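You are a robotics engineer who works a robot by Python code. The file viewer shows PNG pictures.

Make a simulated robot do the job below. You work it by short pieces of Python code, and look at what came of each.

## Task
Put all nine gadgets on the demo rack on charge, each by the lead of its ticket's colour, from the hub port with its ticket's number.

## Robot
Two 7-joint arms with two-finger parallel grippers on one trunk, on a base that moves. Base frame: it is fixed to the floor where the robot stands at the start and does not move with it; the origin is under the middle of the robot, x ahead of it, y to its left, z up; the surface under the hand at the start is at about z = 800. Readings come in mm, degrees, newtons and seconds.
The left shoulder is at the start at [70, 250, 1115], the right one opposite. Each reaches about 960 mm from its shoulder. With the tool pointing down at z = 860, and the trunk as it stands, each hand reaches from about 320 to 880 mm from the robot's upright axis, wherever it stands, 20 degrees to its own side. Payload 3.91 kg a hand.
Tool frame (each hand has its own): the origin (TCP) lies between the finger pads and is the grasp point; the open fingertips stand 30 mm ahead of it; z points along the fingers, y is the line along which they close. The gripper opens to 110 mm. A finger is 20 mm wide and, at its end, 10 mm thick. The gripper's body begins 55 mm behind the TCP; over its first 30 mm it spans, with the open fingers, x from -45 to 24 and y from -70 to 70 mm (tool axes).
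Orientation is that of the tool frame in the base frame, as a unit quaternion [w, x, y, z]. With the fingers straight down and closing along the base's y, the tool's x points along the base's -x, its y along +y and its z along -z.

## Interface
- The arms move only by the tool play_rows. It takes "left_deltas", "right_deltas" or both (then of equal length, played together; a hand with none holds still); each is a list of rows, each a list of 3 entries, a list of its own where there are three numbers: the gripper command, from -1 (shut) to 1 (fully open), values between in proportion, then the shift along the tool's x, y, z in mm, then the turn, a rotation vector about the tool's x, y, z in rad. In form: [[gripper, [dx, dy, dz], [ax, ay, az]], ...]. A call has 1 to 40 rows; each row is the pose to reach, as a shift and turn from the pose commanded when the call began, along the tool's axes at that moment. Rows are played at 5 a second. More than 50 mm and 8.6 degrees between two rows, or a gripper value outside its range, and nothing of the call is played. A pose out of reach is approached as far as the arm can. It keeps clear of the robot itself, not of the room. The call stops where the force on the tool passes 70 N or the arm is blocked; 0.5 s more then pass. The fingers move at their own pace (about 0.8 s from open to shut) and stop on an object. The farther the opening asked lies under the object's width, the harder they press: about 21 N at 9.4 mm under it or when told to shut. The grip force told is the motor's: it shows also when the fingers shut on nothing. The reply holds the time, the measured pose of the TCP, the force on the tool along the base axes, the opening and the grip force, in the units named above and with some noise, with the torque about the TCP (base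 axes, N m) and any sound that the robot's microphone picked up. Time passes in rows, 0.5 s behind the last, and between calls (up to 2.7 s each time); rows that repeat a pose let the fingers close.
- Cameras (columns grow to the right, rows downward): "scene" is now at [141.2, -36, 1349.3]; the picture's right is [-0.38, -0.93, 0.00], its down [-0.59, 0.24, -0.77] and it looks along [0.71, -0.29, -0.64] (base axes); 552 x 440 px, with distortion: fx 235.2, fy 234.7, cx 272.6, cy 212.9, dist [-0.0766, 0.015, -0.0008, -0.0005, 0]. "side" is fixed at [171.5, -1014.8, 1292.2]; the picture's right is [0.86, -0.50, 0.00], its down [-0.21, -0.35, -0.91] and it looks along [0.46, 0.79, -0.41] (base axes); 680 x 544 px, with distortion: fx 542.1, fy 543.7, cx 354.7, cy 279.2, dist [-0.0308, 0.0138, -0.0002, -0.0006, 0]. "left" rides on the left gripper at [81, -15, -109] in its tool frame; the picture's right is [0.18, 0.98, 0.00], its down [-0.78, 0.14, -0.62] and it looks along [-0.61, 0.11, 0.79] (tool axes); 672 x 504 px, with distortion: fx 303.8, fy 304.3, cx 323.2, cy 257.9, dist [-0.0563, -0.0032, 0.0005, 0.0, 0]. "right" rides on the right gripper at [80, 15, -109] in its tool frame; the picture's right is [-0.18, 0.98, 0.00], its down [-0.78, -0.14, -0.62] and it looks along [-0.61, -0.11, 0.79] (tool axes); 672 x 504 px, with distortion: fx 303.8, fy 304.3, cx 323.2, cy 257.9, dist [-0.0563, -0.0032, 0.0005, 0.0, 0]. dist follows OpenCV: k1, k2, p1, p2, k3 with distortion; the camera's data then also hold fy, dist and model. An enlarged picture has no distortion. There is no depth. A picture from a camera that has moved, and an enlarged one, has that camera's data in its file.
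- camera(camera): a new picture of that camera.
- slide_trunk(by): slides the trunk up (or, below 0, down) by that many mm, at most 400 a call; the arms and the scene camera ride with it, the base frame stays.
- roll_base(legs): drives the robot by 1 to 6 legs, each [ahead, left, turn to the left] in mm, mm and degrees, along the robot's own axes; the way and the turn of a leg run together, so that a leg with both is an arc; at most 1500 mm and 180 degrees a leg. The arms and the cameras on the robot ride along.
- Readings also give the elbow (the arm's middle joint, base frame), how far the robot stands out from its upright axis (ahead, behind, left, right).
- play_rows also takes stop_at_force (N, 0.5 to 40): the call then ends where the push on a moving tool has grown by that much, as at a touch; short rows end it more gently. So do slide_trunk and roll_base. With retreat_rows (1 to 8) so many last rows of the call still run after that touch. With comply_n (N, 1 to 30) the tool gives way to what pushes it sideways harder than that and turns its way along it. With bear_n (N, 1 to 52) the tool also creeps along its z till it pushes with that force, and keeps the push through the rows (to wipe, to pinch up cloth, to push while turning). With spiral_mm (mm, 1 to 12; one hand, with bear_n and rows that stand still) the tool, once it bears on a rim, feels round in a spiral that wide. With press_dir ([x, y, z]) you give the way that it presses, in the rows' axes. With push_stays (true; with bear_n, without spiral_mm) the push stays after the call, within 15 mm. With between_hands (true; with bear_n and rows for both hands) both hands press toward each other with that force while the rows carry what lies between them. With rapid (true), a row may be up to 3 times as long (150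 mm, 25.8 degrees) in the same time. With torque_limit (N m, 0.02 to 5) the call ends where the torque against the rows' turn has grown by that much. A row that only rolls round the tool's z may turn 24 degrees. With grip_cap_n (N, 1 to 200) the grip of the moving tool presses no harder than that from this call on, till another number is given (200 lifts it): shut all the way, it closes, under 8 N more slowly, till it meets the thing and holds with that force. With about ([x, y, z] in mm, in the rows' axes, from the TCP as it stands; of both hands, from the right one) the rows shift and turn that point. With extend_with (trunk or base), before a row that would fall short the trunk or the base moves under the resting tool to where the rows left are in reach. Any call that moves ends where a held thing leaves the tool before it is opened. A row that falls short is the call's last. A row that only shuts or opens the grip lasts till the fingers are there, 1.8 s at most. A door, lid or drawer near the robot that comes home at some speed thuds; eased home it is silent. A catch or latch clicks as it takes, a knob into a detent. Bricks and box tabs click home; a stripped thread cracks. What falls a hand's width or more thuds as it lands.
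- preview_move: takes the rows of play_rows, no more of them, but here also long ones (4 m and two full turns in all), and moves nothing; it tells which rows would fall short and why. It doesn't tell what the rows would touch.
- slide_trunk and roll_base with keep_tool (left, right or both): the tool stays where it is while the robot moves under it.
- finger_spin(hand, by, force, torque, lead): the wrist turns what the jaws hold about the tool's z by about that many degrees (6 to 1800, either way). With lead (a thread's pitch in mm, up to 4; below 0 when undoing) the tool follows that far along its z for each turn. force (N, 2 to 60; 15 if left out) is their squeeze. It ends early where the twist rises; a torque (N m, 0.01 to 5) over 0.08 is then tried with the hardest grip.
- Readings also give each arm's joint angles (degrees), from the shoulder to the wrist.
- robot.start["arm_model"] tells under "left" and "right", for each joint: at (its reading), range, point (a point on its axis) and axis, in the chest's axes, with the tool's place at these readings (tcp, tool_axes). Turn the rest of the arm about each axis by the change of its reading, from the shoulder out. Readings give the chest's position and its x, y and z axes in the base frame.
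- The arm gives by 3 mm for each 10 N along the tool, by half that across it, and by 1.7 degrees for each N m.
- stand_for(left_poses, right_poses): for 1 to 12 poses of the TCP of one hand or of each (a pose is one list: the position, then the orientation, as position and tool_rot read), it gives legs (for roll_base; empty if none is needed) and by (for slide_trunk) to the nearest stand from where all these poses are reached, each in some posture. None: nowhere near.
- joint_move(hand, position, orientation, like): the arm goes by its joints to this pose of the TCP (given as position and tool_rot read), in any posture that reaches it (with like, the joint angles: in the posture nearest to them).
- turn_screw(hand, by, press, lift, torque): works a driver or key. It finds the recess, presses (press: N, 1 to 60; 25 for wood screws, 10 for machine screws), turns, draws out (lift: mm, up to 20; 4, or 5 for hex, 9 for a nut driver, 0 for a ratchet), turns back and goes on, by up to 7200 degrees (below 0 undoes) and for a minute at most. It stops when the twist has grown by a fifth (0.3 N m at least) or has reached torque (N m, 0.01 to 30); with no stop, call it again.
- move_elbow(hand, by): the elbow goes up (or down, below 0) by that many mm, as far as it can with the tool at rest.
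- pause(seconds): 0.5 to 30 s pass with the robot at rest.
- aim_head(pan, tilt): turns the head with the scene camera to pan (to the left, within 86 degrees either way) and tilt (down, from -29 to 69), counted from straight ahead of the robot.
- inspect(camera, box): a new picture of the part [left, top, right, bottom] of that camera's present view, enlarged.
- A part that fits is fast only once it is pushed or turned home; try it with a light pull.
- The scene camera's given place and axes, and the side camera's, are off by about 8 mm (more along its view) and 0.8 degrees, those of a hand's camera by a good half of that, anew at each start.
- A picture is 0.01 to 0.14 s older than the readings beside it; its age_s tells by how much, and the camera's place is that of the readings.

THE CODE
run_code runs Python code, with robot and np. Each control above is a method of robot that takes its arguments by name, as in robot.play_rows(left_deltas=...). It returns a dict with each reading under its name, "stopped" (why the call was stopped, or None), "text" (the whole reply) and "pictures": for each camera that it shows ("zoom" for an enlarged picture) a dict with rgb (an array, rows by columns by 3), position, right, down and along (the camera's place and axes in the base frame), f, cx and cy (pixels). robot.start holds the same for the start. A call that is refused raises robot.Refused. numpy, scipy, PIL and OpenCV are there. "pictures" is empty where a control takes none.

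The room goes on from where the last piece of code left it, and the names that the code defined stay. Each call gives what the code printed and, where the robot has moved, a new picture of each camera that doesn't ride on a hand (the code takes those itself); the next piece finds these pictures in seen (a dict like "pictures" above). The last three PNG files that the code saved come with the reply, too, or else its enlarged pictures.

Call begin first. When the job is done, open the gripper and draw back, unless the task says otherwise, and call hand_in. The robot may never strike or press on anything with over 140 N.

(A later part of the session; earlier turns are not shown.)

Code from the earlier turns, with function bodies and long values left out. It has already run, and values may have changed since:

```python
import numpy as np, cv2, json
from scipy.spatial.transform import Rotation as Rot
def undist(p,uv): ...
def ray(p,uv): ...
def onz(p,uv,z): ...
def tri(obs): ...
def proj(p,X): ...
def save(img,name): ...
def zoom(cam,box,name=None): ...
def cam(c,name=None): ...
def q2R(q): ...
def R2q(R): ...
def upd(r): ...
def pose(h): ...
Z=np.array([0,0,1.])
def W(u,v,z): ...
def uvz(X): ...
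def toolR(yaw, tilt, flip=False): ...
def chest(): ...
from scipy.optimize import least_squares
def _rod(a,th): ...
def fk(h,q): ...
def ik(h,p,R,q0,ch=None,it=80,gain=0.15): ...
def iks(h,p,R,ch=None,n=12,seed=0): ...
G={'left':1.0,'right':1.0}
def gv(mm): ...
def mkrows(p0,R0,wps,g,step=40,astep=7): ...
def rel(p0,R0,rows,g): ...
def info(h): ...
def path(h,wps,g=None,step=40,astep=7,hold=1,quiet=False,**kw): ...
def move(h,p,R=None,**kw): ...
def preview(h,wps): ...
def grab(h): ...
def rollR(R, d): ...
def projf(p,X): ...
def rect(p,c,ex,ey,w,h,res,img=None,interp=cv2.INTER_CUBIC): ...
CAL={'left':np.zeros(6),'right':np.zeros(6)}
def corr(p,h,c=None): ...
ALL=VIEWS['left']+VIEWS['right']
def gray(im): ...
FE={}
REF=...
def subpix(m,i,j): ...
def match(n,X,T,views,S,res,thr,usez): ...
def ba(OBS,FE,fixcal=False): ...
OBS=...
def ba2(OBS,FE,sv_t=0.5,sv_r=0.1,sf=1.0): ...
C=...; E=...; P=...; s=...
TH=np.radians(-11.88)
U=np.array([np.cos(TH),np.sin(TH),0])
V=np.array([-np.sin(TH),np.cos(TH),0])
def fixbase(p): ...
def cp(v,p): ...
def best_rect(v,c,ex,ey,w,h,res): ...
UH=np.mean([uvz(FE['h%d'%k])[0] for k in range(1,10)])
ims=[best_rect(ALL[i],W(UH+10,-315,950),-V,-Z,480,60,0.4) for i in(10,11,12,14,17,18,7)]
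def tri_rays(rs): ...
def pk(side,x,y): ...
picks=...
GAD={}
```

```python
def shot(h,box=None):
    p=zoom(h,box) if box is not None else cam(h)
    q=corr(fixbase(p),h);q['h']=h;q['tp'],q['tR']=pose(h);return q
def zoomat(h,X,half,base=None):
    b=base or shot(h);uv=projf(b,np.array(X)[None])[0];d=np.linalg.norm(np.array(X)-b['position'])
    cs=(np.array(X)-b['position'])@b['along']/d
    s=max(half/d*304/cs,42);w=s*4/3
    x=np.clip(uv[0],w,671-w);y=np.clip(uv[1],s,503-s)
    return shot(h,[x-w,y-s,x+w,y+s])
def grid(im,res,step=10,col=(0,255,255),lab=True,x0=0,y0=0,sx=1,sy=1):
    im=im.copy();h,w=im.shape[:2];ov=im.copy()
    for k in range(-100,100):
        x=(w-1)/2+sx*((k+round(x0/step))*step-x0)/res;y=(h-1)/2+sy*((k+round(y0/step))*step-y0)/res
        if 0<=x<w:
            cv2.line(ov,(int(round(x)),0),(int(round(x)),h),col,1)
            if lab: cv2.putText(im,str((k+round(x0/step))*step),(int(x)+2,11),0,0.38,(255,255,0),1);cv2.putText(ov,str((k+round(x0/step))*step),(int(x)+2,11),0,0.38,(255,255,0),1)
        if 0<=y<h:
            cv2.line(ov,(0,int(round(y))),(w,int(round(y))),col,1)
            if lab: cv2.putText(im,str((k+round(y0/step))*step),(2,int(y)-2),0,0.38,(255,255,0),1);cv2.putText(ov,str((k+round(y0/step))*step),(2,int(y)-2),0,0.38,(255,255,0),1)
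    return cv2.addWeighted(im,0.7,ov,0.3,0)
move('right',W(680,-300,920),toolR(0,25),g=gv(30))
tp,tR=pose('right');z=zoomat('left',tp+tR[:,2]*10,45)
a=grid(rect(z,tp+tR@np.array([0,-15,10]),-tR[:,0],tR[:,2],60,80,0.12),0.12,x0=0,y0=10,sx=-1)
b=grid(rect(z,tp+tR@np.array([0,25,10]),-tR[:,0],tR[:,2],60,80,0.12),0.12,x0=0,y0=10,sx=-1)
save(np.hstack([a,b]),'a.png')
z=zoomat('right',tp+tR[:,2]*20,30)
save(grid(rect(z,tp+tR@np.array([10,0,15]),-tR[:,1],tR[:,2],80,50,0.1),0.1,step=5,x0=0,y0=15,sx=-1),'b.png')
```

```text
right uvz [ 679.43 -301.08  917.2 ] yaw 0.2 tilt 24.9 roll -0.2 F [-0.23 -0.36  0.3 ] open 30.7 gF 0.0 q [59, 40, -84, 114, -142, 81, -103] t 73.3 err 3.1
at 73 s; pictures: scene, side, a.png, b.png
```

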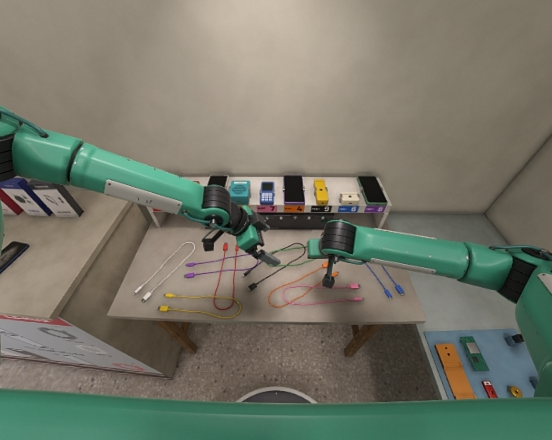

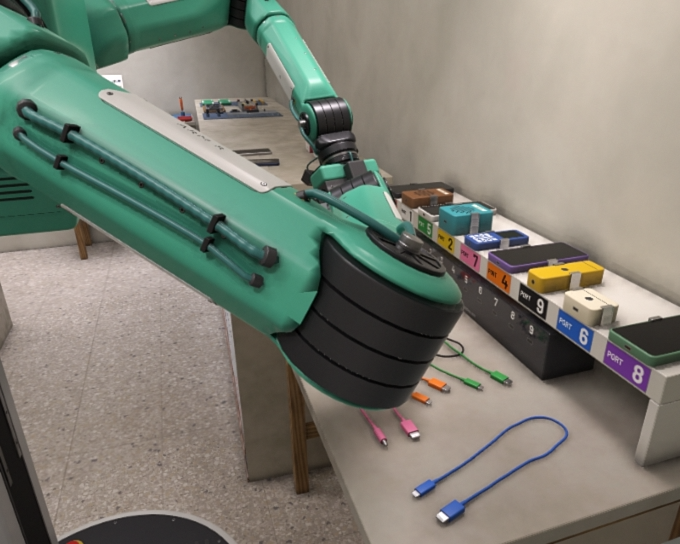

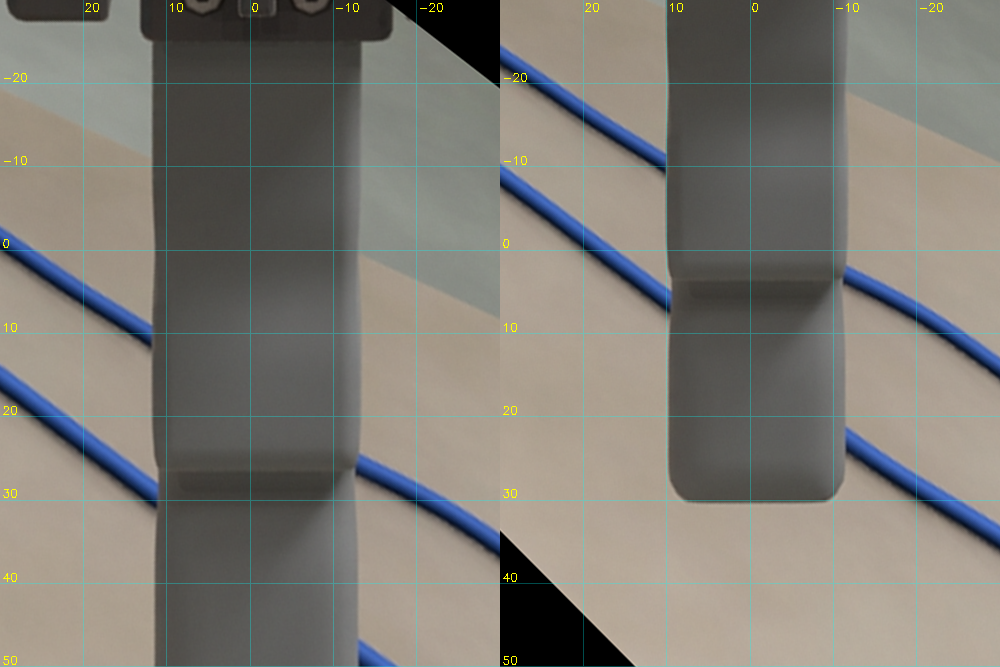

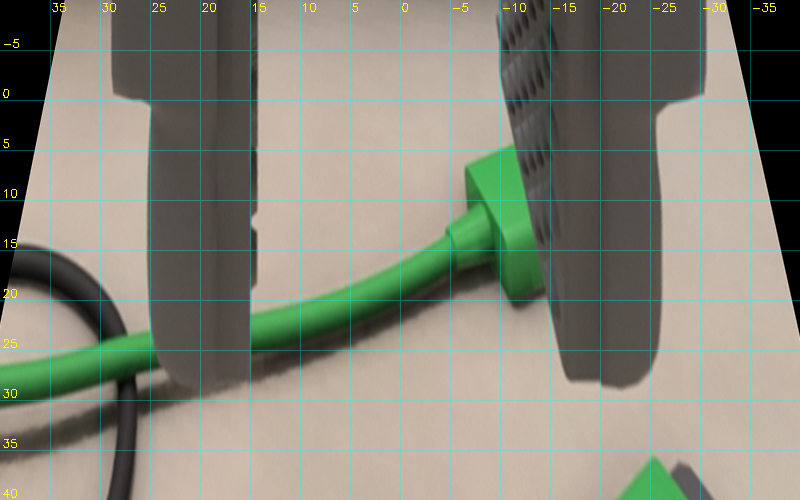

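```python
def top(p,u,v,z,w=60,h=60,res=0.12,step=5):
    return grid(rect(p,W(u,v,z),-V,-U,w,h,res),res,step=step,x0=v,y0=u,sx=-1,sy=-1)
move('right',W(640,-330,900),toolR(0,20),g=gv(110))
zr=zoomat('right',W(760,-350,806),30);zl=zoomat('left',W(760,-350,806),30)
zr2=zoomat('right',W(712,-335,806),30);zl2=zoomat('left',W(712,-335,806),30)
save(np.vstack([np.hstack([top(zr,760,-350,808),top(zl,760,-350,808)]),np.hstack([top(zr2,712,-335,808),top(zl2,712,-335,808)])]),'a.png')
print(uvz(zr['position']),uvz(zl['position']))
```

```text
right uvz [ 640.08 -329.18  902.1 ] yaw -0.1 tilt 20.1 roll 0.1 F [-1.45  0.1   0.8 ] open 109.6 gF 0.1 q [56, 45, -85, 118, -140, 80, -103] t 74.4 err 2.3
[ 524.56 -314.67  981.83] [ 617.08   -8.55 1051.49]
at 74 s; pictures: scene, side, a.png
```

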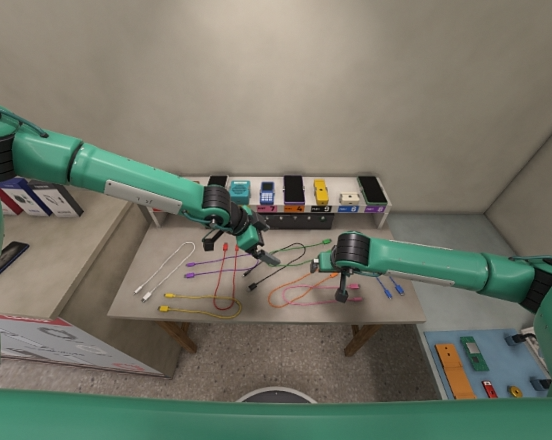

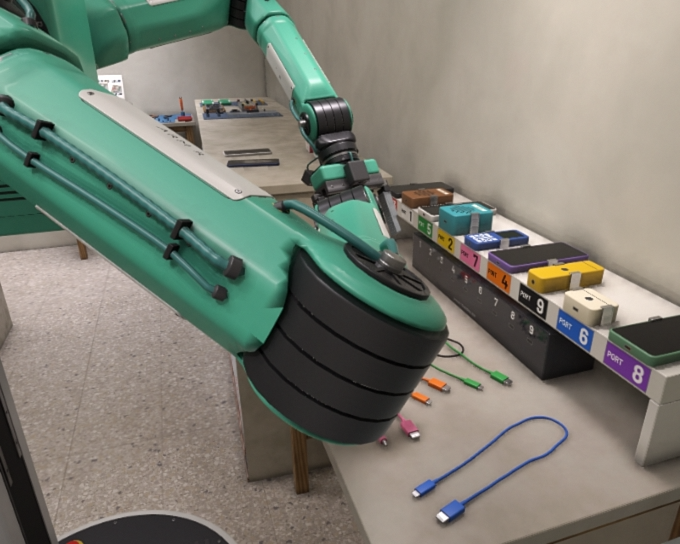

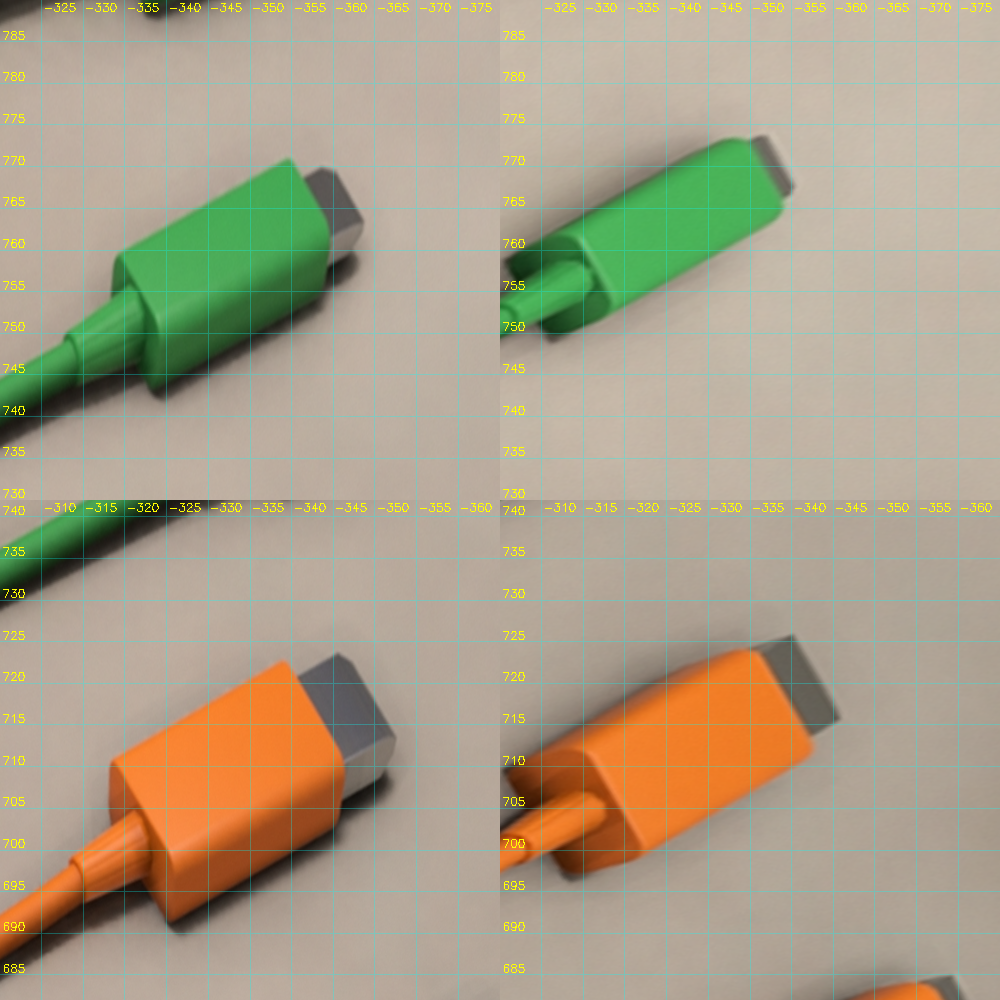

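```python
move('left',W(650,-60,1070),toolR(-70,62))
move('right',W(660,-330,900),toolR(0,25),g=gv(30))
tp,tR=pose('right');b=shot('left');z=zoomat('left',tp-tR[:,2]*80,130,b)
save(np.hstack([grid(rect(z,tp+tR@np.array([0,y,-80]),-tR[:,0],tR[:,2],260,260,0.45),0.45,step=20,x0=0,y0=-80,sx=-1) for y in(70,20)]),'a.png')
```

```text
left uvz [ 650.77  -59.4  1069.  ] yaw -70.1 tilt 62.1 roll 0.2 F [-0.08  0.39 -0.5 ] open 110.0 gF 0.0 q [107, 50, -133, 122, -108, -4, -170] t 76.4 err 1.4
right uvz [ 659.27 -331.99  899.5 ] yaw -0.1 tilt 24.6 roll 0.1 F [-0.81  0.44  0.2 ] open 29.5 gF 0.1 q [56, 44, -85, 117, -145, 78, -103] t 77.3 err 2.2
at 77 s; pictures: scene, side, a.png
```

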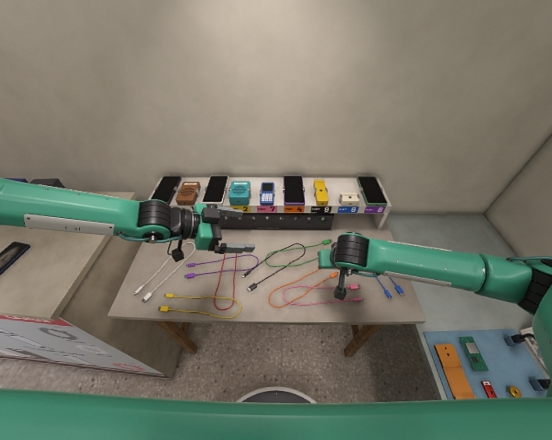

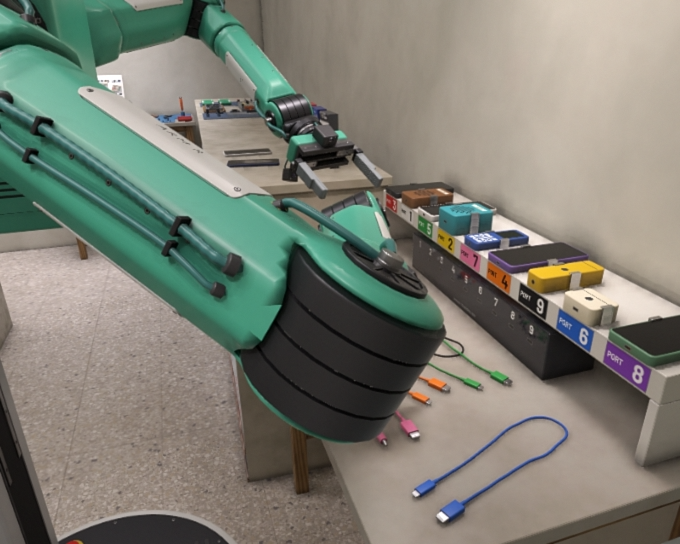

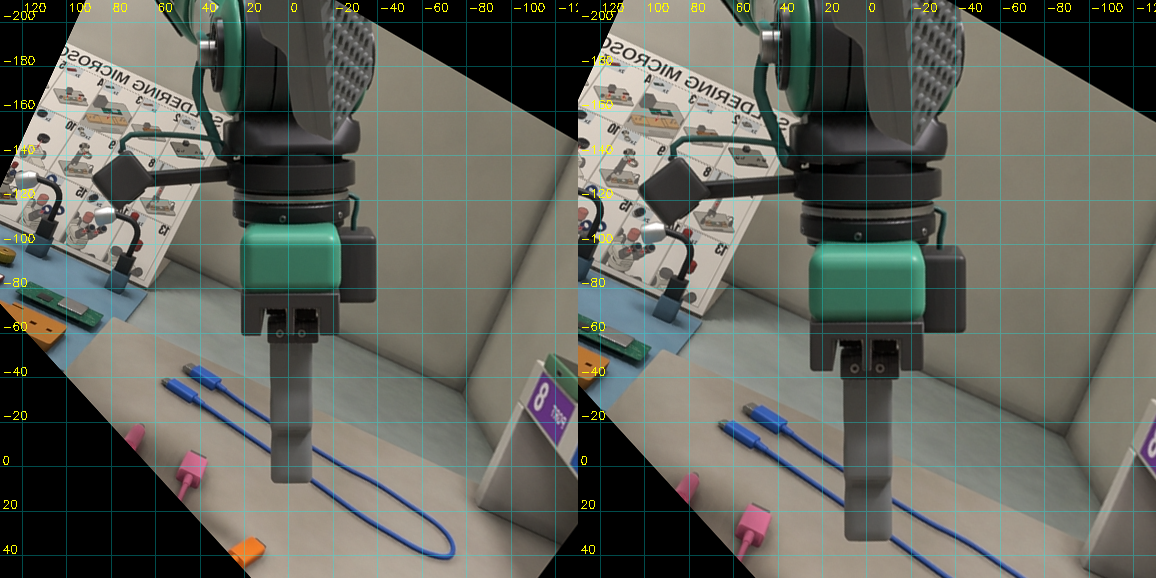

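```python
move('left',W(640,220,1080),toolR(0,30))
move('right',W(745,-425,845),toolR(0,25),g=gv(30))
move('right',W(745,-425,836),toolR(0,25))
def shift(h,d,g=None,n=None,hold=1,rot=None,about=None,show=True,**kw):
    # relative move, d in rack axes (u,v,z); rot: rotation vector in rack axes, deg
    if g is not None:G[h]=g
    R=pose(h)[1];dt=R.T@W(*d);rv=R.T@W(*np.radians(rot)) if rot is not None else np.zeros(3)
    n=n or max(1,int(np.ceil(max(np.linalg.norm(dt)/30,np.degrees(np.linalg.norm(rv))/6))))
    rows=[[float(G[h]),(dt*i/n).tolist(),(rv*i/n).tolist()] for i in range(1,n+1)];rows+=[rows[-1]]*hold
    if about is not None: kw['about']=[float(x) for x in about]
    r=upd(robot.play_rows(**{h+'_deltas':rows},**kw))
    if show: print(info(h),'|',r['stopped'])
    return r
r=shift('right',(0,0,-14),n=14,hold=0,stop_at_force=2.5);print(r['text'])
r=upd(robot.pause(seconds=1));print(info('right'))
shift('right',(0,0,1));upd(robot.pause(seconds=1));print(info('right'))
shift('right',(0,0,60))
```

```text
left uvz [ 638.42  219.84 1081.3 ] yaw 0.1 tilt 30.2 roll -0.0 F [-0.09 -0.53 -0.3 ] open 110.0 gF 0.1 q [98, 81, -106, 129, -119, 64, -124] t 80.2 err 2.1
right uvz [ 746.27 -423.03  846.4 ] yaw -0.0 tilt 25.1 roll -0.1 F [ 0.3  -0.45 -0.3 ] open 29.5 gF 0.0 q [56, 48, -85, 99, -139, 60, -117] t 81.7 err 2.7
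right uvz [ 745.03 -424.93  836.5 ] yaw -0.0 tilt 25.1 roll -0.1 F [ 0.18 -0.37  0.2 ] open 29.5 gF 0.0 q [55, 48, -85, 98, -140, 59, -117] t 82.2 err 0.5
right uvz [ 745.04 -425.44  830.1 ] yaw -0.0 tilt 25.1 roll -0.1 F [-0.19  0.88  0.5 ] open 29.5 gF 0.1 q [55, 48, -85, 98, -141, 59, -116] t 84.0 | stopped in row 6 (right hand): the force on the tool changed by as much as was asked; the commanded pose now lies on the row's line, as far along as the tool got
time: 84.0
left_position: [670.1, 82.5, 1080.6]
left_tool_rot: [0.259, 0.099, 0.961, -0.027]
left_force: [-1.0, 1.0, 0.3]
left_torque: [0.0, -0.01, -0.02]
left_opening: 110.0
left_grip_force: 0.2
left_joint angles: [98.1, 80.8, -106.1, 129.3, -118.9, 63.9, -124.4]
left_elbow: [371.6, 410.9, 1293.1]
right_position: [641.5, -569.7, 830.1]
right_tool_rot: [0.216, 0.101, 0.971, -0.023]
right_force: [0.0, 0.9, 0.5]
right_torque: [0.0, -0.01, 0.01]
right_opening: 29.5
right_grip_force: 0.1
right_joint angles: [55.0, 47.8, -85.4, 97.6, -140.6, 58.8, -116.5]
right_elbow: [285.6, -770.4, 1126.8]
right joints allow a turn about the tool's z of: [330.0, -90.0]
trunk travel left (down, up): [-723.0, 217.0]
robot x, y, heading: [92.5, -188.6, -11.5]
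stands out: [633.0, 290.0, 718.0, 608.0]
chest position: [98.8, -187.6, 1285.8]
chest axes: [[0.9798, -0.2001, -0.0031], [0.2001, 0.9798, -0.0005], [0.0032, -0.0001, 1.0]]
head pan, tilt: [-0.1, 45.1]
stopped in row 6 (right hand): the force on the tool changed by as much as was asked; the commanded pose now lies on the row's line, as far along as the tool got
right uvz [ 745.12 -425.32  830.3 ] yaw -0.0 tilt 25.1 roll -0.2 F [-1.06  0.19  0.3 ] open 29.5 gF 0.1 q [55, 48, -85, 98, -141, 59, -116] t 85.0
right uvz [ 745.33 -425.37  833.  ] yaw -0.0 tilt 25.1 roll -0.2 F [-0.71 -0.05 -1.2 ] open 29.5 gF 0.2 q [55, 48, -85, 98, -140, 59, -117] t 85.7 | None
right uvz [ 745.33 -425.37  833.  ] yaw -0.0 tilt 25.1 roll -0.2 F [-0.52 -0.93 -0.7 ] open 29.5 gF 0.1 q [55, 48, -85, 98, -140, 59, -117] t 86.7
right uvz [ 744.49 -425.76  892.1 ] yaw -0.0 tilt 25.1 roll -0.1 F [-1.14  0.07  0.1 ] open 29.5 gF 0.1 q [59, 51, -84, 104, -136, 64, -118] t 87.6 | None
at 88 s; pictures: scene, side
```

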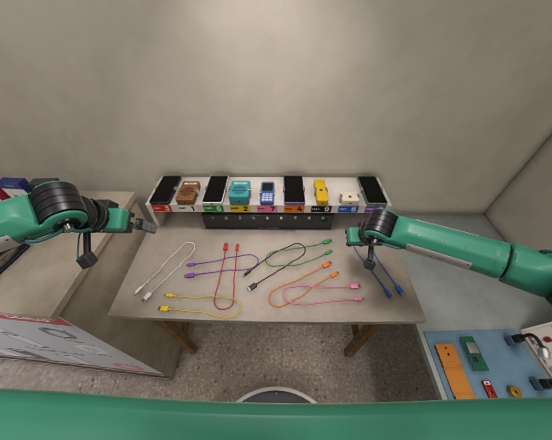

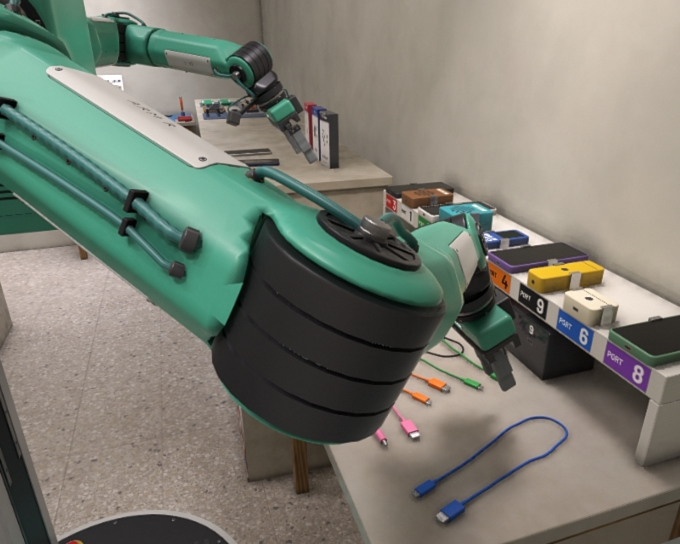

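```python
move('right',W(640,-560,1080),toolR(0,30))
ZT=798.3
TPL={}
for n,X in FE.items():
    v=ALL[REF[n]];w,hh=(20,22) if n[0]=='h' else (26,27)
    TPL[n]=gray(best_rect(v,X,-V,-Z,w,hh,0.25))
def find(p,n,S,res=0.25):
    X=FE[n];T=TPL[n];w=T.shape[1]*res+2*S;hh=T.shape[0]*res+2*S
    uv=projf(p,np.array([X+a*V*T.shape[1]*res/2+b*Z*T.shape[0]*res/2 for a in(-1,1) for b in(-1,1)]));H,Wd=p['rgb'].shape[:2]
    if uv.min()<2 or uv[:,0].max()>Wd-3 or uv[:,1].max()>H-3: return None
    I=gray(rect(p,X,-V,-Z,w,hh,res));m=cv2.matchTemplate(I,T,cv2.TM_CCOEFF_NORMED)
    i,j=np.unravel_index(m.argmax(),m.shape);s=subpix(m,i,j)
    if s is None: return None
    Y=X-V*(s[1]-(m.shape[1]-1)/2)*res-Z*(s[0]-(m.shape[0]-1)/2)*res
    return projf(p,Y[None])[0],float(m.max()),Y-X
def calcam(name,boxes,S=22,thr=0.75):
    ps=[zoom(name,b) for b in boxes];c=np.zeros(6)
    for S in(S,5):
        ob=[]
        for p in ps:
            for n in FE:
                f=find(corr(p,name,c),n,S)
                if f and f[1]>thr: ob.append((p,n,f[0]))
        fn=lambda x:np.r_[np.concatenate([(projf(corr(p,name,x),FE[n][None])[0]-uv)/0.5 for p,n,uv in ob]),x[:3]/8,x[3:]/1.4]
        s=least_squares(fn,c,loss='soft_l1');c=s.x;print(len(ob),c,np.median(np.abs(fn(c)))*.5)
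    return c
CAL['scene']=calcam('scene',[[140,165,240,245],[220,165,320,245],[300,165,400,245]])
def survey(name='map.png',res=0.8,z=ZT+4):
    out=None
    for b in([90,150,450,350],[100,200,270,335],[190,200,360,335],[270,200,440,335]):
        p=corr(zoom('scene',b),'scene');args=(p,W(705,-125,z),-V,-U,1000,400,res);im=rect(*args)
        if out is None: out=im
        else:
            H,Wd=p['rgb'].shape[:2];m=rect(*args,img=np.pad(np.ones((H-6,Wd-6),np.uint8),3),interp=cv2.INTER_NEAREST)>0;out[m]=im[m]
    save(grid(out,res,step=50,x0=-125,y0=705,sx=-1,sy=-1),name)
survey()
```

```text
right uvz [ 640.78 -561.82 1080.8 ] yaw 0.0 tilt 30.0 roll 0.5 F [ 0.02 -0.1   0.  ] open 29.5 gF 0.1 q [68, 84, -74, 128, -118, 66, -130] t 89.8 err 2.1
17 [ 0.36  1.78 -2.82 -1.   -1.92 -0.21] 0.10459189607666985
20 [ 0.07  2.31 -2.96 -0.94 -1.88 -0.21] 0.06651044985727594
at 90 s; pictures: scene, side, map.png
```

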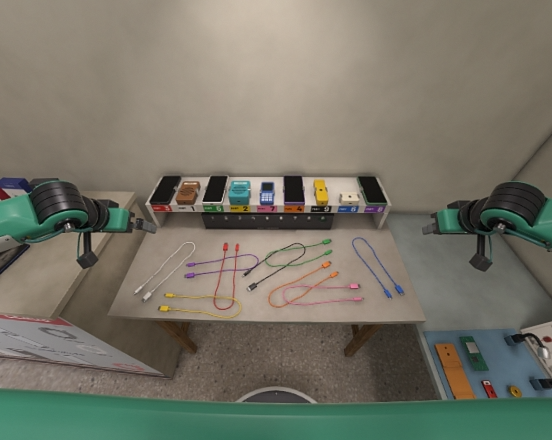

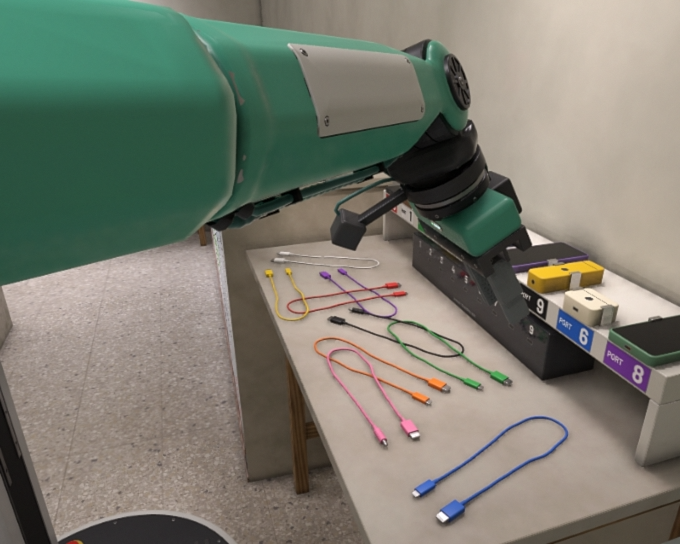

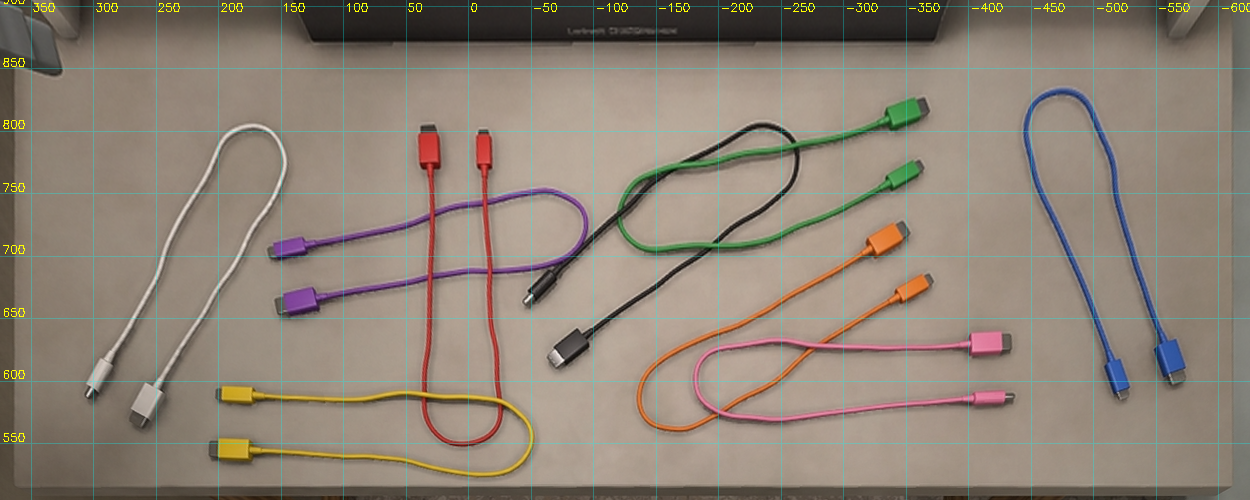

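```python
from scipy.optimize import minimize
DIM={'A':(23,15,7.5),'C':(23,10,6.5),'B':(23,9,9)}
def hd(a):
    a=np.radians(a);return np.cos(a)*U+np.sin(a)*V,-np.sin(a)*U+np.cos(a)*V
def h0(tilt): t=np.radians(tilt);return 30*np.sin(t)+10*np.cos(t)+2.5-11.5
def ztcp(tilt): t=np.radians(tilt);return ZT+30*np.cos(t)+10*np.sin(t)
def pickpose(u,v,a,tilt,dz=0):
    f,l=hd(a);return W(u,v,ztcp(tilt)+dz)-h0(tilt)*f,toolR(a,tilt)
def yawof(h):
    y=pose(h)[1][:,1];a=np.degrees(np.arctan2(-y@U,y@V))
    return a
YAW={'left':0.,'right':0.}
def go(h,p,a,tilt,**kw):
    # straight line, yaw and tilt interpolated (no shortest-way flip)
    p0,R0=pose(h);a0=yawof(h);a0+=360*round((YAW[h]-a0)/360);t0=np.degrees(np.arccos(np.clip(-R0[2,2],-1,1)))
    n=max(1,int(abs(a-a0)/20));wps=[(p0+(p-p0)*i/n,toolR(a0+(a-a0)*i/n,t0+(tilt-t0)*i/n)) for i in range(1,n+1)]
    YAW[h]=a;return path(h,wps,**kw)
def plugpts(kind):
    L,Wd,H=DIM[kind]
    if kind=='B': cs=[(Wd/2*np.cos(t),H/2*np.sin(t)) for t in np.linspace(0,2*np.pi,16,endpoint=False)]
    else:
        r=1.5;cs=[(sy*(Wd/2-r+r*np.cos(t)),sz*(H/2-r+r*np.sin(t))) for sy in(1,-1) for sz in(1,-1) for t in(0,np.pi/4,np.pi/2)]
    return np.array([(x,y,z) for x in(-L/2,L/2) for y,z in cs])
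def look(h,u,v,a,kind,name='a.png',size=70):
    z=zoomat(h,W(u,v,ZT+4),size*0.5);f,l=hd(a);res=0.12
    im=rect(z,W(u,v,ZT+DIM[kind][2]),-l,-f,size,size,res)
    save(grid(im,res,step=5,sx=-1,sy=-1),name);return z
def hover(h,u,v,a,tilt,kind,op=34,dz=35,zs=None):
    p,R=pickpose(u,v,a,tilt,dz)
    go(h,p+Z*(zs if zs is not None else 70),a,tilt,g=gv(op),quiet=True);go(h,p,a,tilt)
    return look(h,u,v,a,kind)
z=hover('right',765,-347,-62,15,'C')
```

```text
right uvz [ 760.14 -340.31  865.4 ] yaw -61.9 tilt 14.9 roll 0.0 F [ 0.03 -0.61 -0.1 ] open 33.8 gF 0.1 q [58, 29, -78, 85, -130, 90, -62] t 94.0 err 1.3
at 94 s; pictures: scene, side, a.png
```

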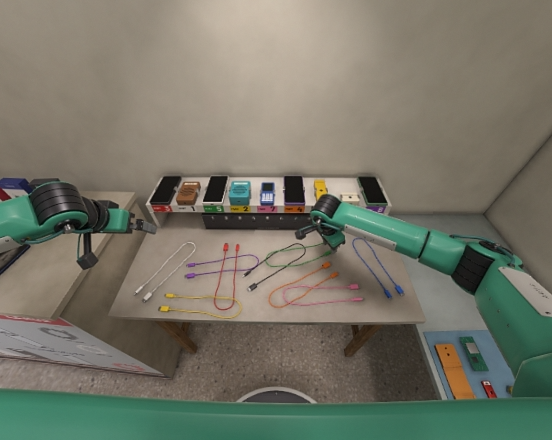

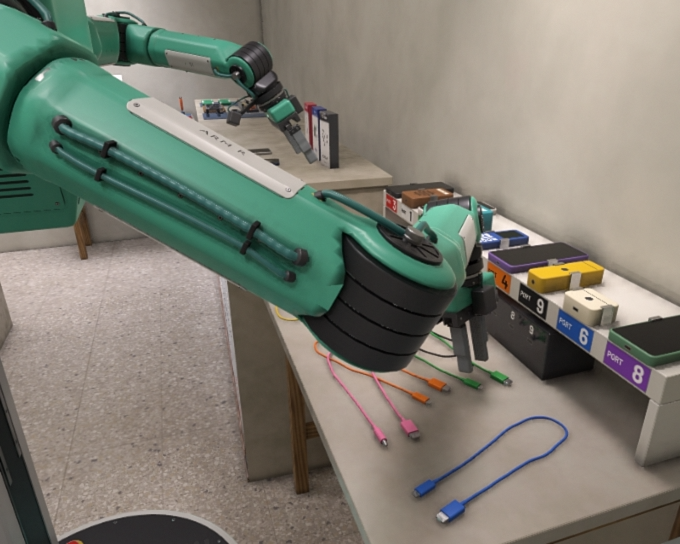

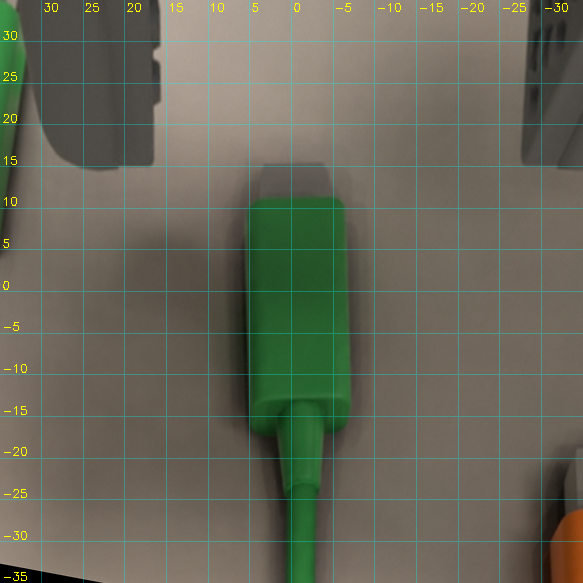

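```python
DIM={'A':(24,16,8),'C':(24,12,6.5),'B':(24,9,9)}
def h0(tilt): t=np.radians(tilt);return 30*np.sin(t)+10*np.cos(t)+2.5-12
def grip(h,g,n=1,**kw):
    G[h]=g;r=upd(robot.play_rows(**{h+'_deltas':[[float(g),[0,0,0],[0,0,0]]]*n},**kw));return r
def fromlook(u,v,a,front,rear,size=70,res=0.12):
    f,l=hd(a);c=(round(size/res)-1)/2
    P=[W(u,v,0)-l*(x-c)*res-f*(y-c)*res for x,y in(front,rear)];d=uvz(P[0]-P[1]);m=uvz(P[0]+P[1])/2
    b=np.degrees(np.arctan2(d[1],d[0]));b+=360*round((a-b)/360);print('plug',m[:2],round(b,1),'len',round(np.linalg.norm(d),1))
    return m[0],m[1],b
HELD={}
def pick(h,u,v,a,tilt,kind,op=None,lift=25,back=0):
    p,R=pickpose(u,v,a,tilt,7);p=p-hd(a)[0]*back
    if op: grip(h,gv(op))
    p0,R0=pose(h);move(h,np.r_[p[:2],p0[2]],R,quiet=True,hold=0);move(h,p,R,quiet=True,step=12);YAW[h]=a
    e=uvz(p-pose(h)[0])
    r=shift(h,(e[0],e[1],e[2]-11),n=11,hold=0,stop_at_force=4)
    if not r['stopped']: print('NO TOUCH');return
    if pose(h)[0][2]>ztcp(tilt)+2.5: print('TOUCH HIGH by',pose(h)[0][2]-ztcp(tilt));return
    grip(h,-1,n=4);print(info(h))
    p0,R0=pose(h);f,l=hd(yawof(h));c=W(u,v,ZT+DIM[kind][2]/2);c=c-l*((c-p0)@l)
    HELD[h]=dict(kind=kind,tilt=tilt,c=R0.T@(c-p0),f=R0.T@f);print('held c',HELD[h]['c'])
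    if lift: shift(h,(0,0,lift),n=4)
def heldview(h,name='a.png',half=25):
    p0,R0=pose(h);H=HELD[h];c=p0+R0@H['c'];f=R0@H['f'];l=R0[:,1];n=np.cross(f,l)
    z=zoomat(h,c+f*8,half);im=grid(rect(z,c+n*DIM[H['kind']][2]/2,-l,-f,50,60,0.1),0.1,step=5,sx=-1,sy=-1)
    if name: save(im,name)
    return z,im
u,v,a=fromlook(765,-347,-62,(297,198),(301,399))
pick('right',u,v,a,15,'C',op=28)
z,im=heldview('right')
```

```text
plug [ 763.73 -346.66] -60.9 len 24.1
right uvz [ 760.07 -339.5   831.  ] yaw -60.7 tilt 15.0 roll 0.3 F [-0.56  0.7  -1.1 ] open 27.7 gF 0.1 q [56, 28, -80, 82, -132, 86, -63] t 98.3 | stopped in row 10 (right hand): the force on the tool changed by as much as was asked; the commanded pose now lies on the row's line, as far along as the tool got
right uvz [ 759.9  -339.64  831.3 ] yaw -60.7 tilt 15.0 roll 0.2 F [-0.59  0.39  0.  ] open 11.3 gF 20.5 q [56, 28, -80, 82, -132, 86, -63] t 99.5
held c [-0.03 -0.09 30.81]
right uvz [ 760.41 -340.15  856.9 ] yaw -60.7 tilt 15.0 roll 0.3 F [-0.79  0.35 -0.4 ] open 11.2 gF 21.1 q [58, 29, -79, 85, -131, 89, -63] t 100.6 | None
at 101 s; pictures: scene, side, a.png
```

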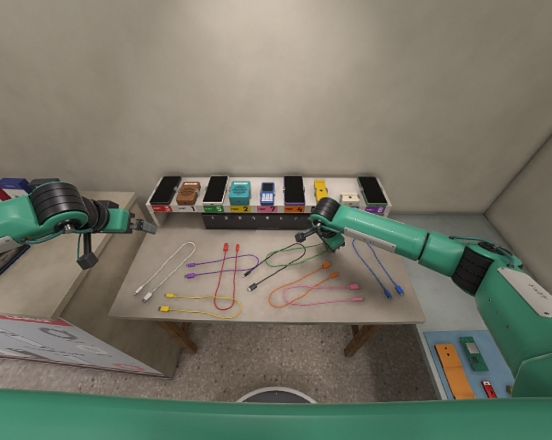

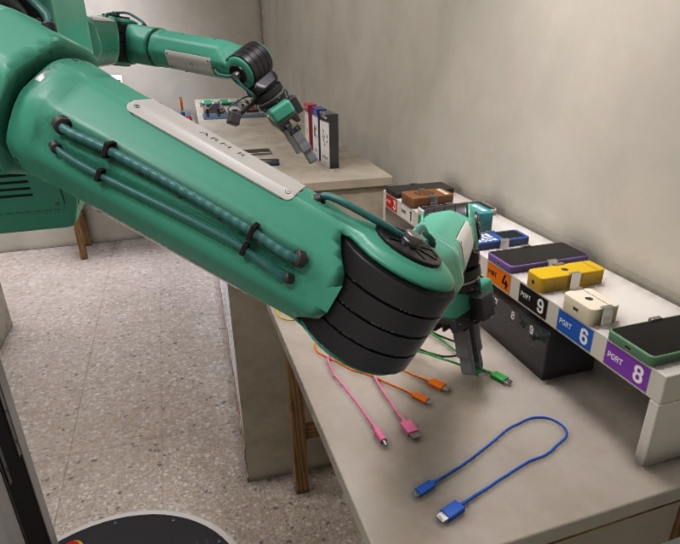

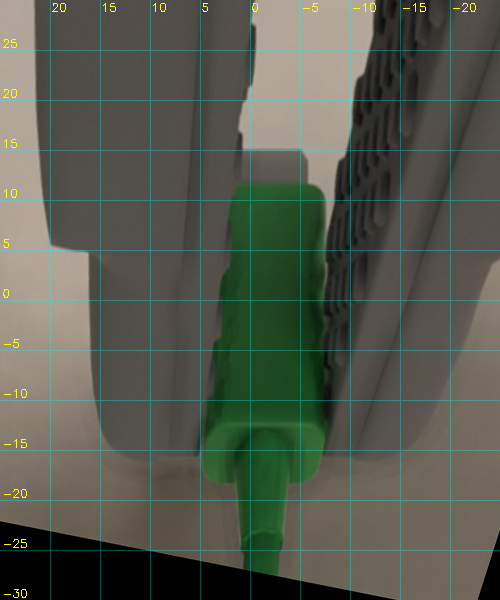

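```python
def place(h,u,v,a,tilt,op=30,up=60):
    p,R=pickpose(u,v,a,tilt,10);go(h,p,a,tilt,step=20,quiet=True)
    r=shift(h,(0,0,-13),n=10,hold=0,stop_at_force=4)
    grip(h,gv(op),n=4);shift(h,(0,0,up),n=5)
p,R=pickpose(700,-280,-100,15,80);go('right',p,-100,15,step=20)
p,R=pickpose(570,-105,-215,15,60);go('right',p,-215,15,step=20)
place('right',562,-95,-215,15)
go('right',W(640,-560,1060),-60,25)
survey()
```

```text
right uvz [ 698.91 -271.23  909.6 ] yaw -99.9 tilt 15.3 roll 0.0 F [0.57 0.22 0.  ] open 11.2 gF 21.2 q [60, 23, -78, 91, -122, 104, -16] t 102.2 err 2.7
right uvz [ 577.03 -109.66  893.8 ] yaw 144.7 tilt 15.1 roll -0.1 F [-0.26  0.25  0.9 ] open 11.2 gF 20.4 q [47, 14, -71, 98, -117, 95, 110] t 106.7 err 4.0
right uvz [ 568.86 -102.39  832.  ] yaw 145.3 tilt 15.5 roll -0.2 F [ 0.59 -0.39 -0.3 ] open 11.2 gF 21.4 q [44, 12, -74, 92, -120, 89, 107] t 109.7 | stopped in row 7 (right hand): the force on the tool changed by as much as was asked; the commanded pose now lies on the row's line, as far along as the tool got
right uvz [ 570.08 -100.39  890.8 ] yaw 145.4 tilt 15.3 roll -0.2 F [ 0.54 -0.6  -0.3 ] open 30.0 gF 0.0 q [47, 13, -72, 98, -117, 94, 111] t 112.4 | None
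right uvz [ 638.3 -560.2 1061.2] yaw -59.9 tilt 25.0 roll 0.1 F [ 0.94 -0.11 -0.2 ] open 30.0 gF 0.1 q [90, 69, -99, 123, -118, 93, -64] t 118.8 err 2.1
at 119 s; pictures: scene, side, map.png
```

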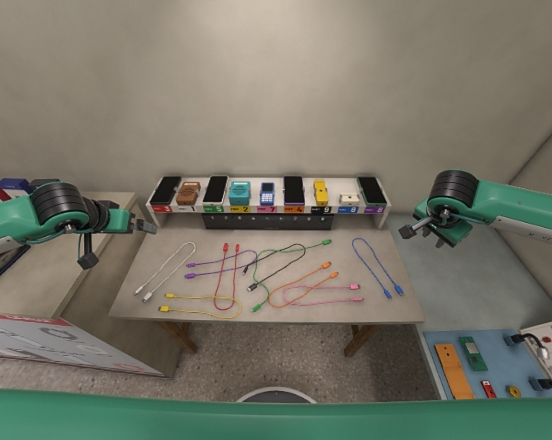

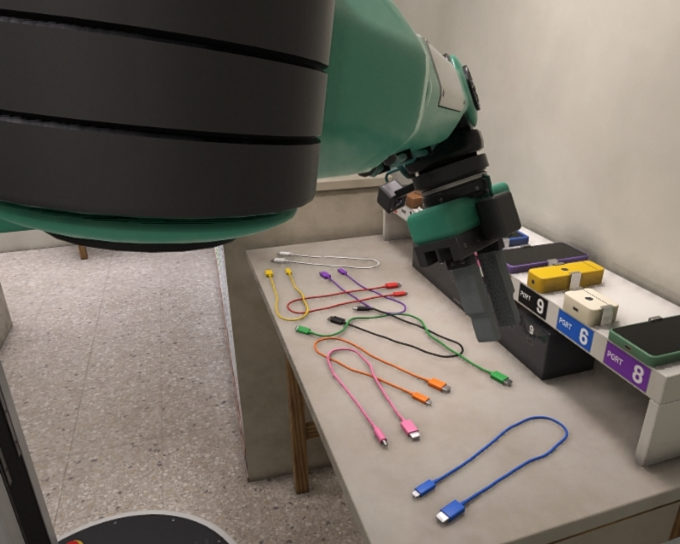

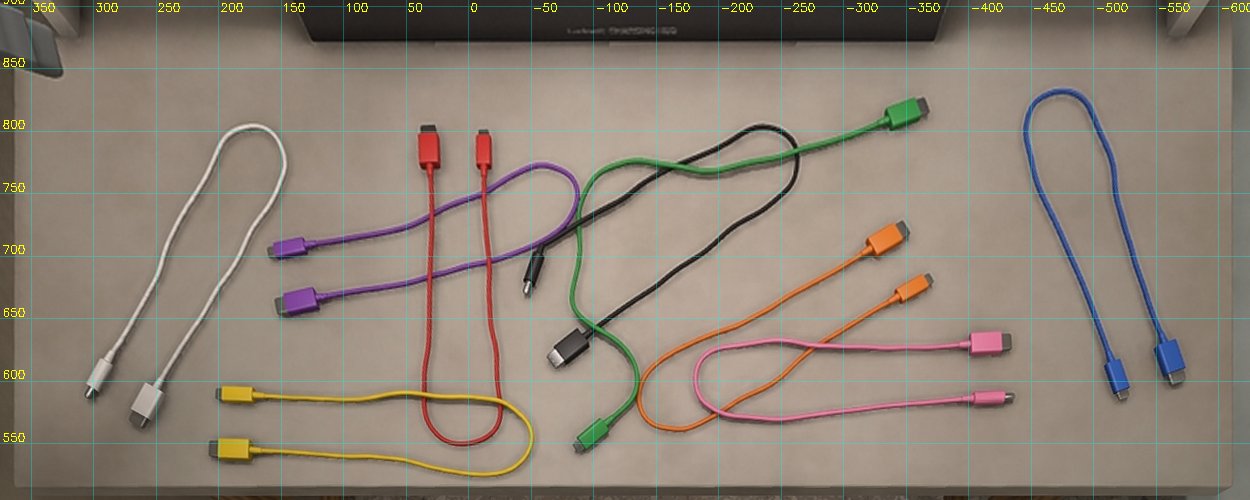

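```python
ZT_T=799.8
def ztcp(tilt): t=np.radians(tilt);return ZT_T+27*np.cos(t)+7*np.sin(t)+3
print(ztcp(15),ztcp(25))
go('right',W(790,-330,900),0,12,g=gv(4))
move('right',W(828,-330,860),toolR(0,12),step=15)
move('right',W(828,-330,ztcp(12)+1.5),toolR(0,12),step=8)
shift('right',(-42,0,0),n=10,stop_at_force=8)
shift('right',(3,0,50))
z=hover('right',785,-350,-55,25,'A',op=36,dz=40,zs=20)
```

```text
830.6917306255225 830.2286380821744
right uvz [ 790.93 -332.19  900.2 ] yaw -0.3 tilt 12.0 roll -0.1 F [ 0.24 -0.66  0.  ] open 3.9 gF 0.1 q [78, 33, -104, 87, -110, 64, -118] t 121.8 err 2.4
right uvz [ 827.36 -327.59  858.3 ] yaw -0.3 tilt 11.9 roll -0.1 F [ 0.07  0.63 -0.1 ] open 3.9 gF 0.0 q [75, 28, -103, 75, -109, 60, -124] t 123.0 err 3.0
right uvz [ 827.86 -330.45  834.9 ] yaw 0.5 tilt 11.9 roll -0.1 F [-0.26  0.25  1.1 ] open 3.9 gF 0.1 q [73, 27, -104, 72, -110, 58, -126] t 124.3 err 2.8
right uvz [ 785.52 -330.78  834.6 ] yaw 0.5 tilt 11.9 roll -0.1 F [-0.08 -0.12  1.2 ] open 3.8 gF 0.0 q [73, 30, -105, 82, -114, 59, -118] t 126.9 | None
right uvz [ 789.8  -329.77  885.  ] yaw 0.5 tilt 11.9 roll -0.1 F [ 0.22 -0.06  0.1 ] open 3.9 gF 0.0 q [79, 32, -105, 86, -110, 62, -118] t 127.9 | None
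right uvz [ 776.91 -338.92  869.7 ] yaw -55.0 tilt 24.9 roll 0.4 F [ 1.    0.11 -0.3 ] open 36.1 gF 0.1 q [74, 26, -104, 86, -126, 81, -55] t 131.1 err 1.6
at 131 s; pictures: scene, side, a.png
```

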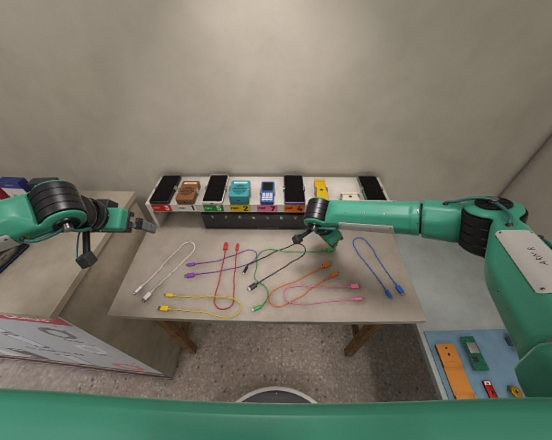

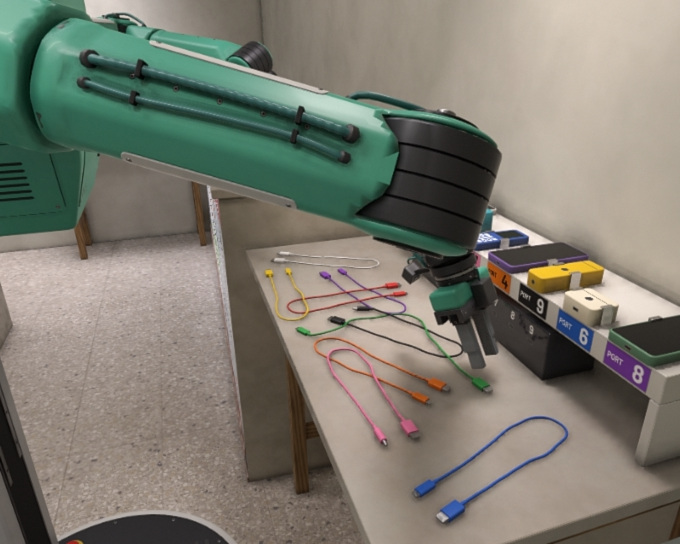

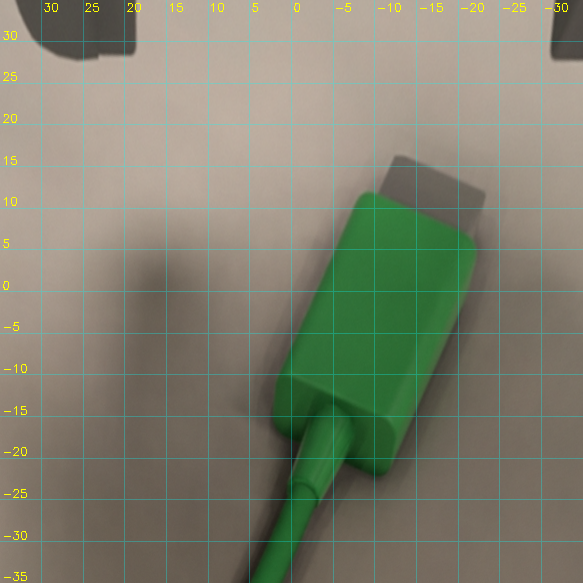

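```python
u,v,a=fromlook(785,-350,-55,(420,212),(336,393))
p,R=pickpose(u,v,a,25,35);go('right',p,a,25);z1=look('right',u,v,a,'A','b.png')
pick('right',u,v,a,25,'A',op=32)
z,im=heldview('right')
```

```text
plug [ 775.66 -354.86] -79.9 len 23.9
right uvz [ 774.45 -342.3   865.1 ] yaw -79.8 tilt 25.2 roll 0.0 F [-0.23 -0.36  0.2 ] open 36.1 gF 0.0 q [72, 23, -100, 78, -120, 90, -38] t 132.5 err 1.1
right uvz [ 772.35 -342.03  830.7 ] yaw -80.1 tilt 24.7 roll -0.1 F [ 0.29  0.06 -0.8 ] open 32.1 gF 0.1 q [70, 22, -101, 74, -121, 87, -39] t 137.3 | stopped in row 10 (right hand): the force on the tool changed by as much as was asked; the commanded pose now lies on the row's line, as far along as the tool got
right uvz [ 774.69 -342.45  831.8 ] yaw -80.2 tilt 24.8 roll -0.1 F [-0.26  0.25  0.  ] open 15.0 gF 20.9 q [70, 22, -101, 74, -121, 87, -39] t 138.4
held c [ 1.1   0.06 31.98]
right uvz [ 773.14 -342.37  855.3 ] yaw -80.2 tilt 24.8 roll -0.1 F [0.27 0.16 0.  ] open 15.0 gF 20.5 q [71, 23, -100, 77, -120, 89, -39] t 139.6 | None
at 140 s; pictures: scene, side, b.png, a.png
```

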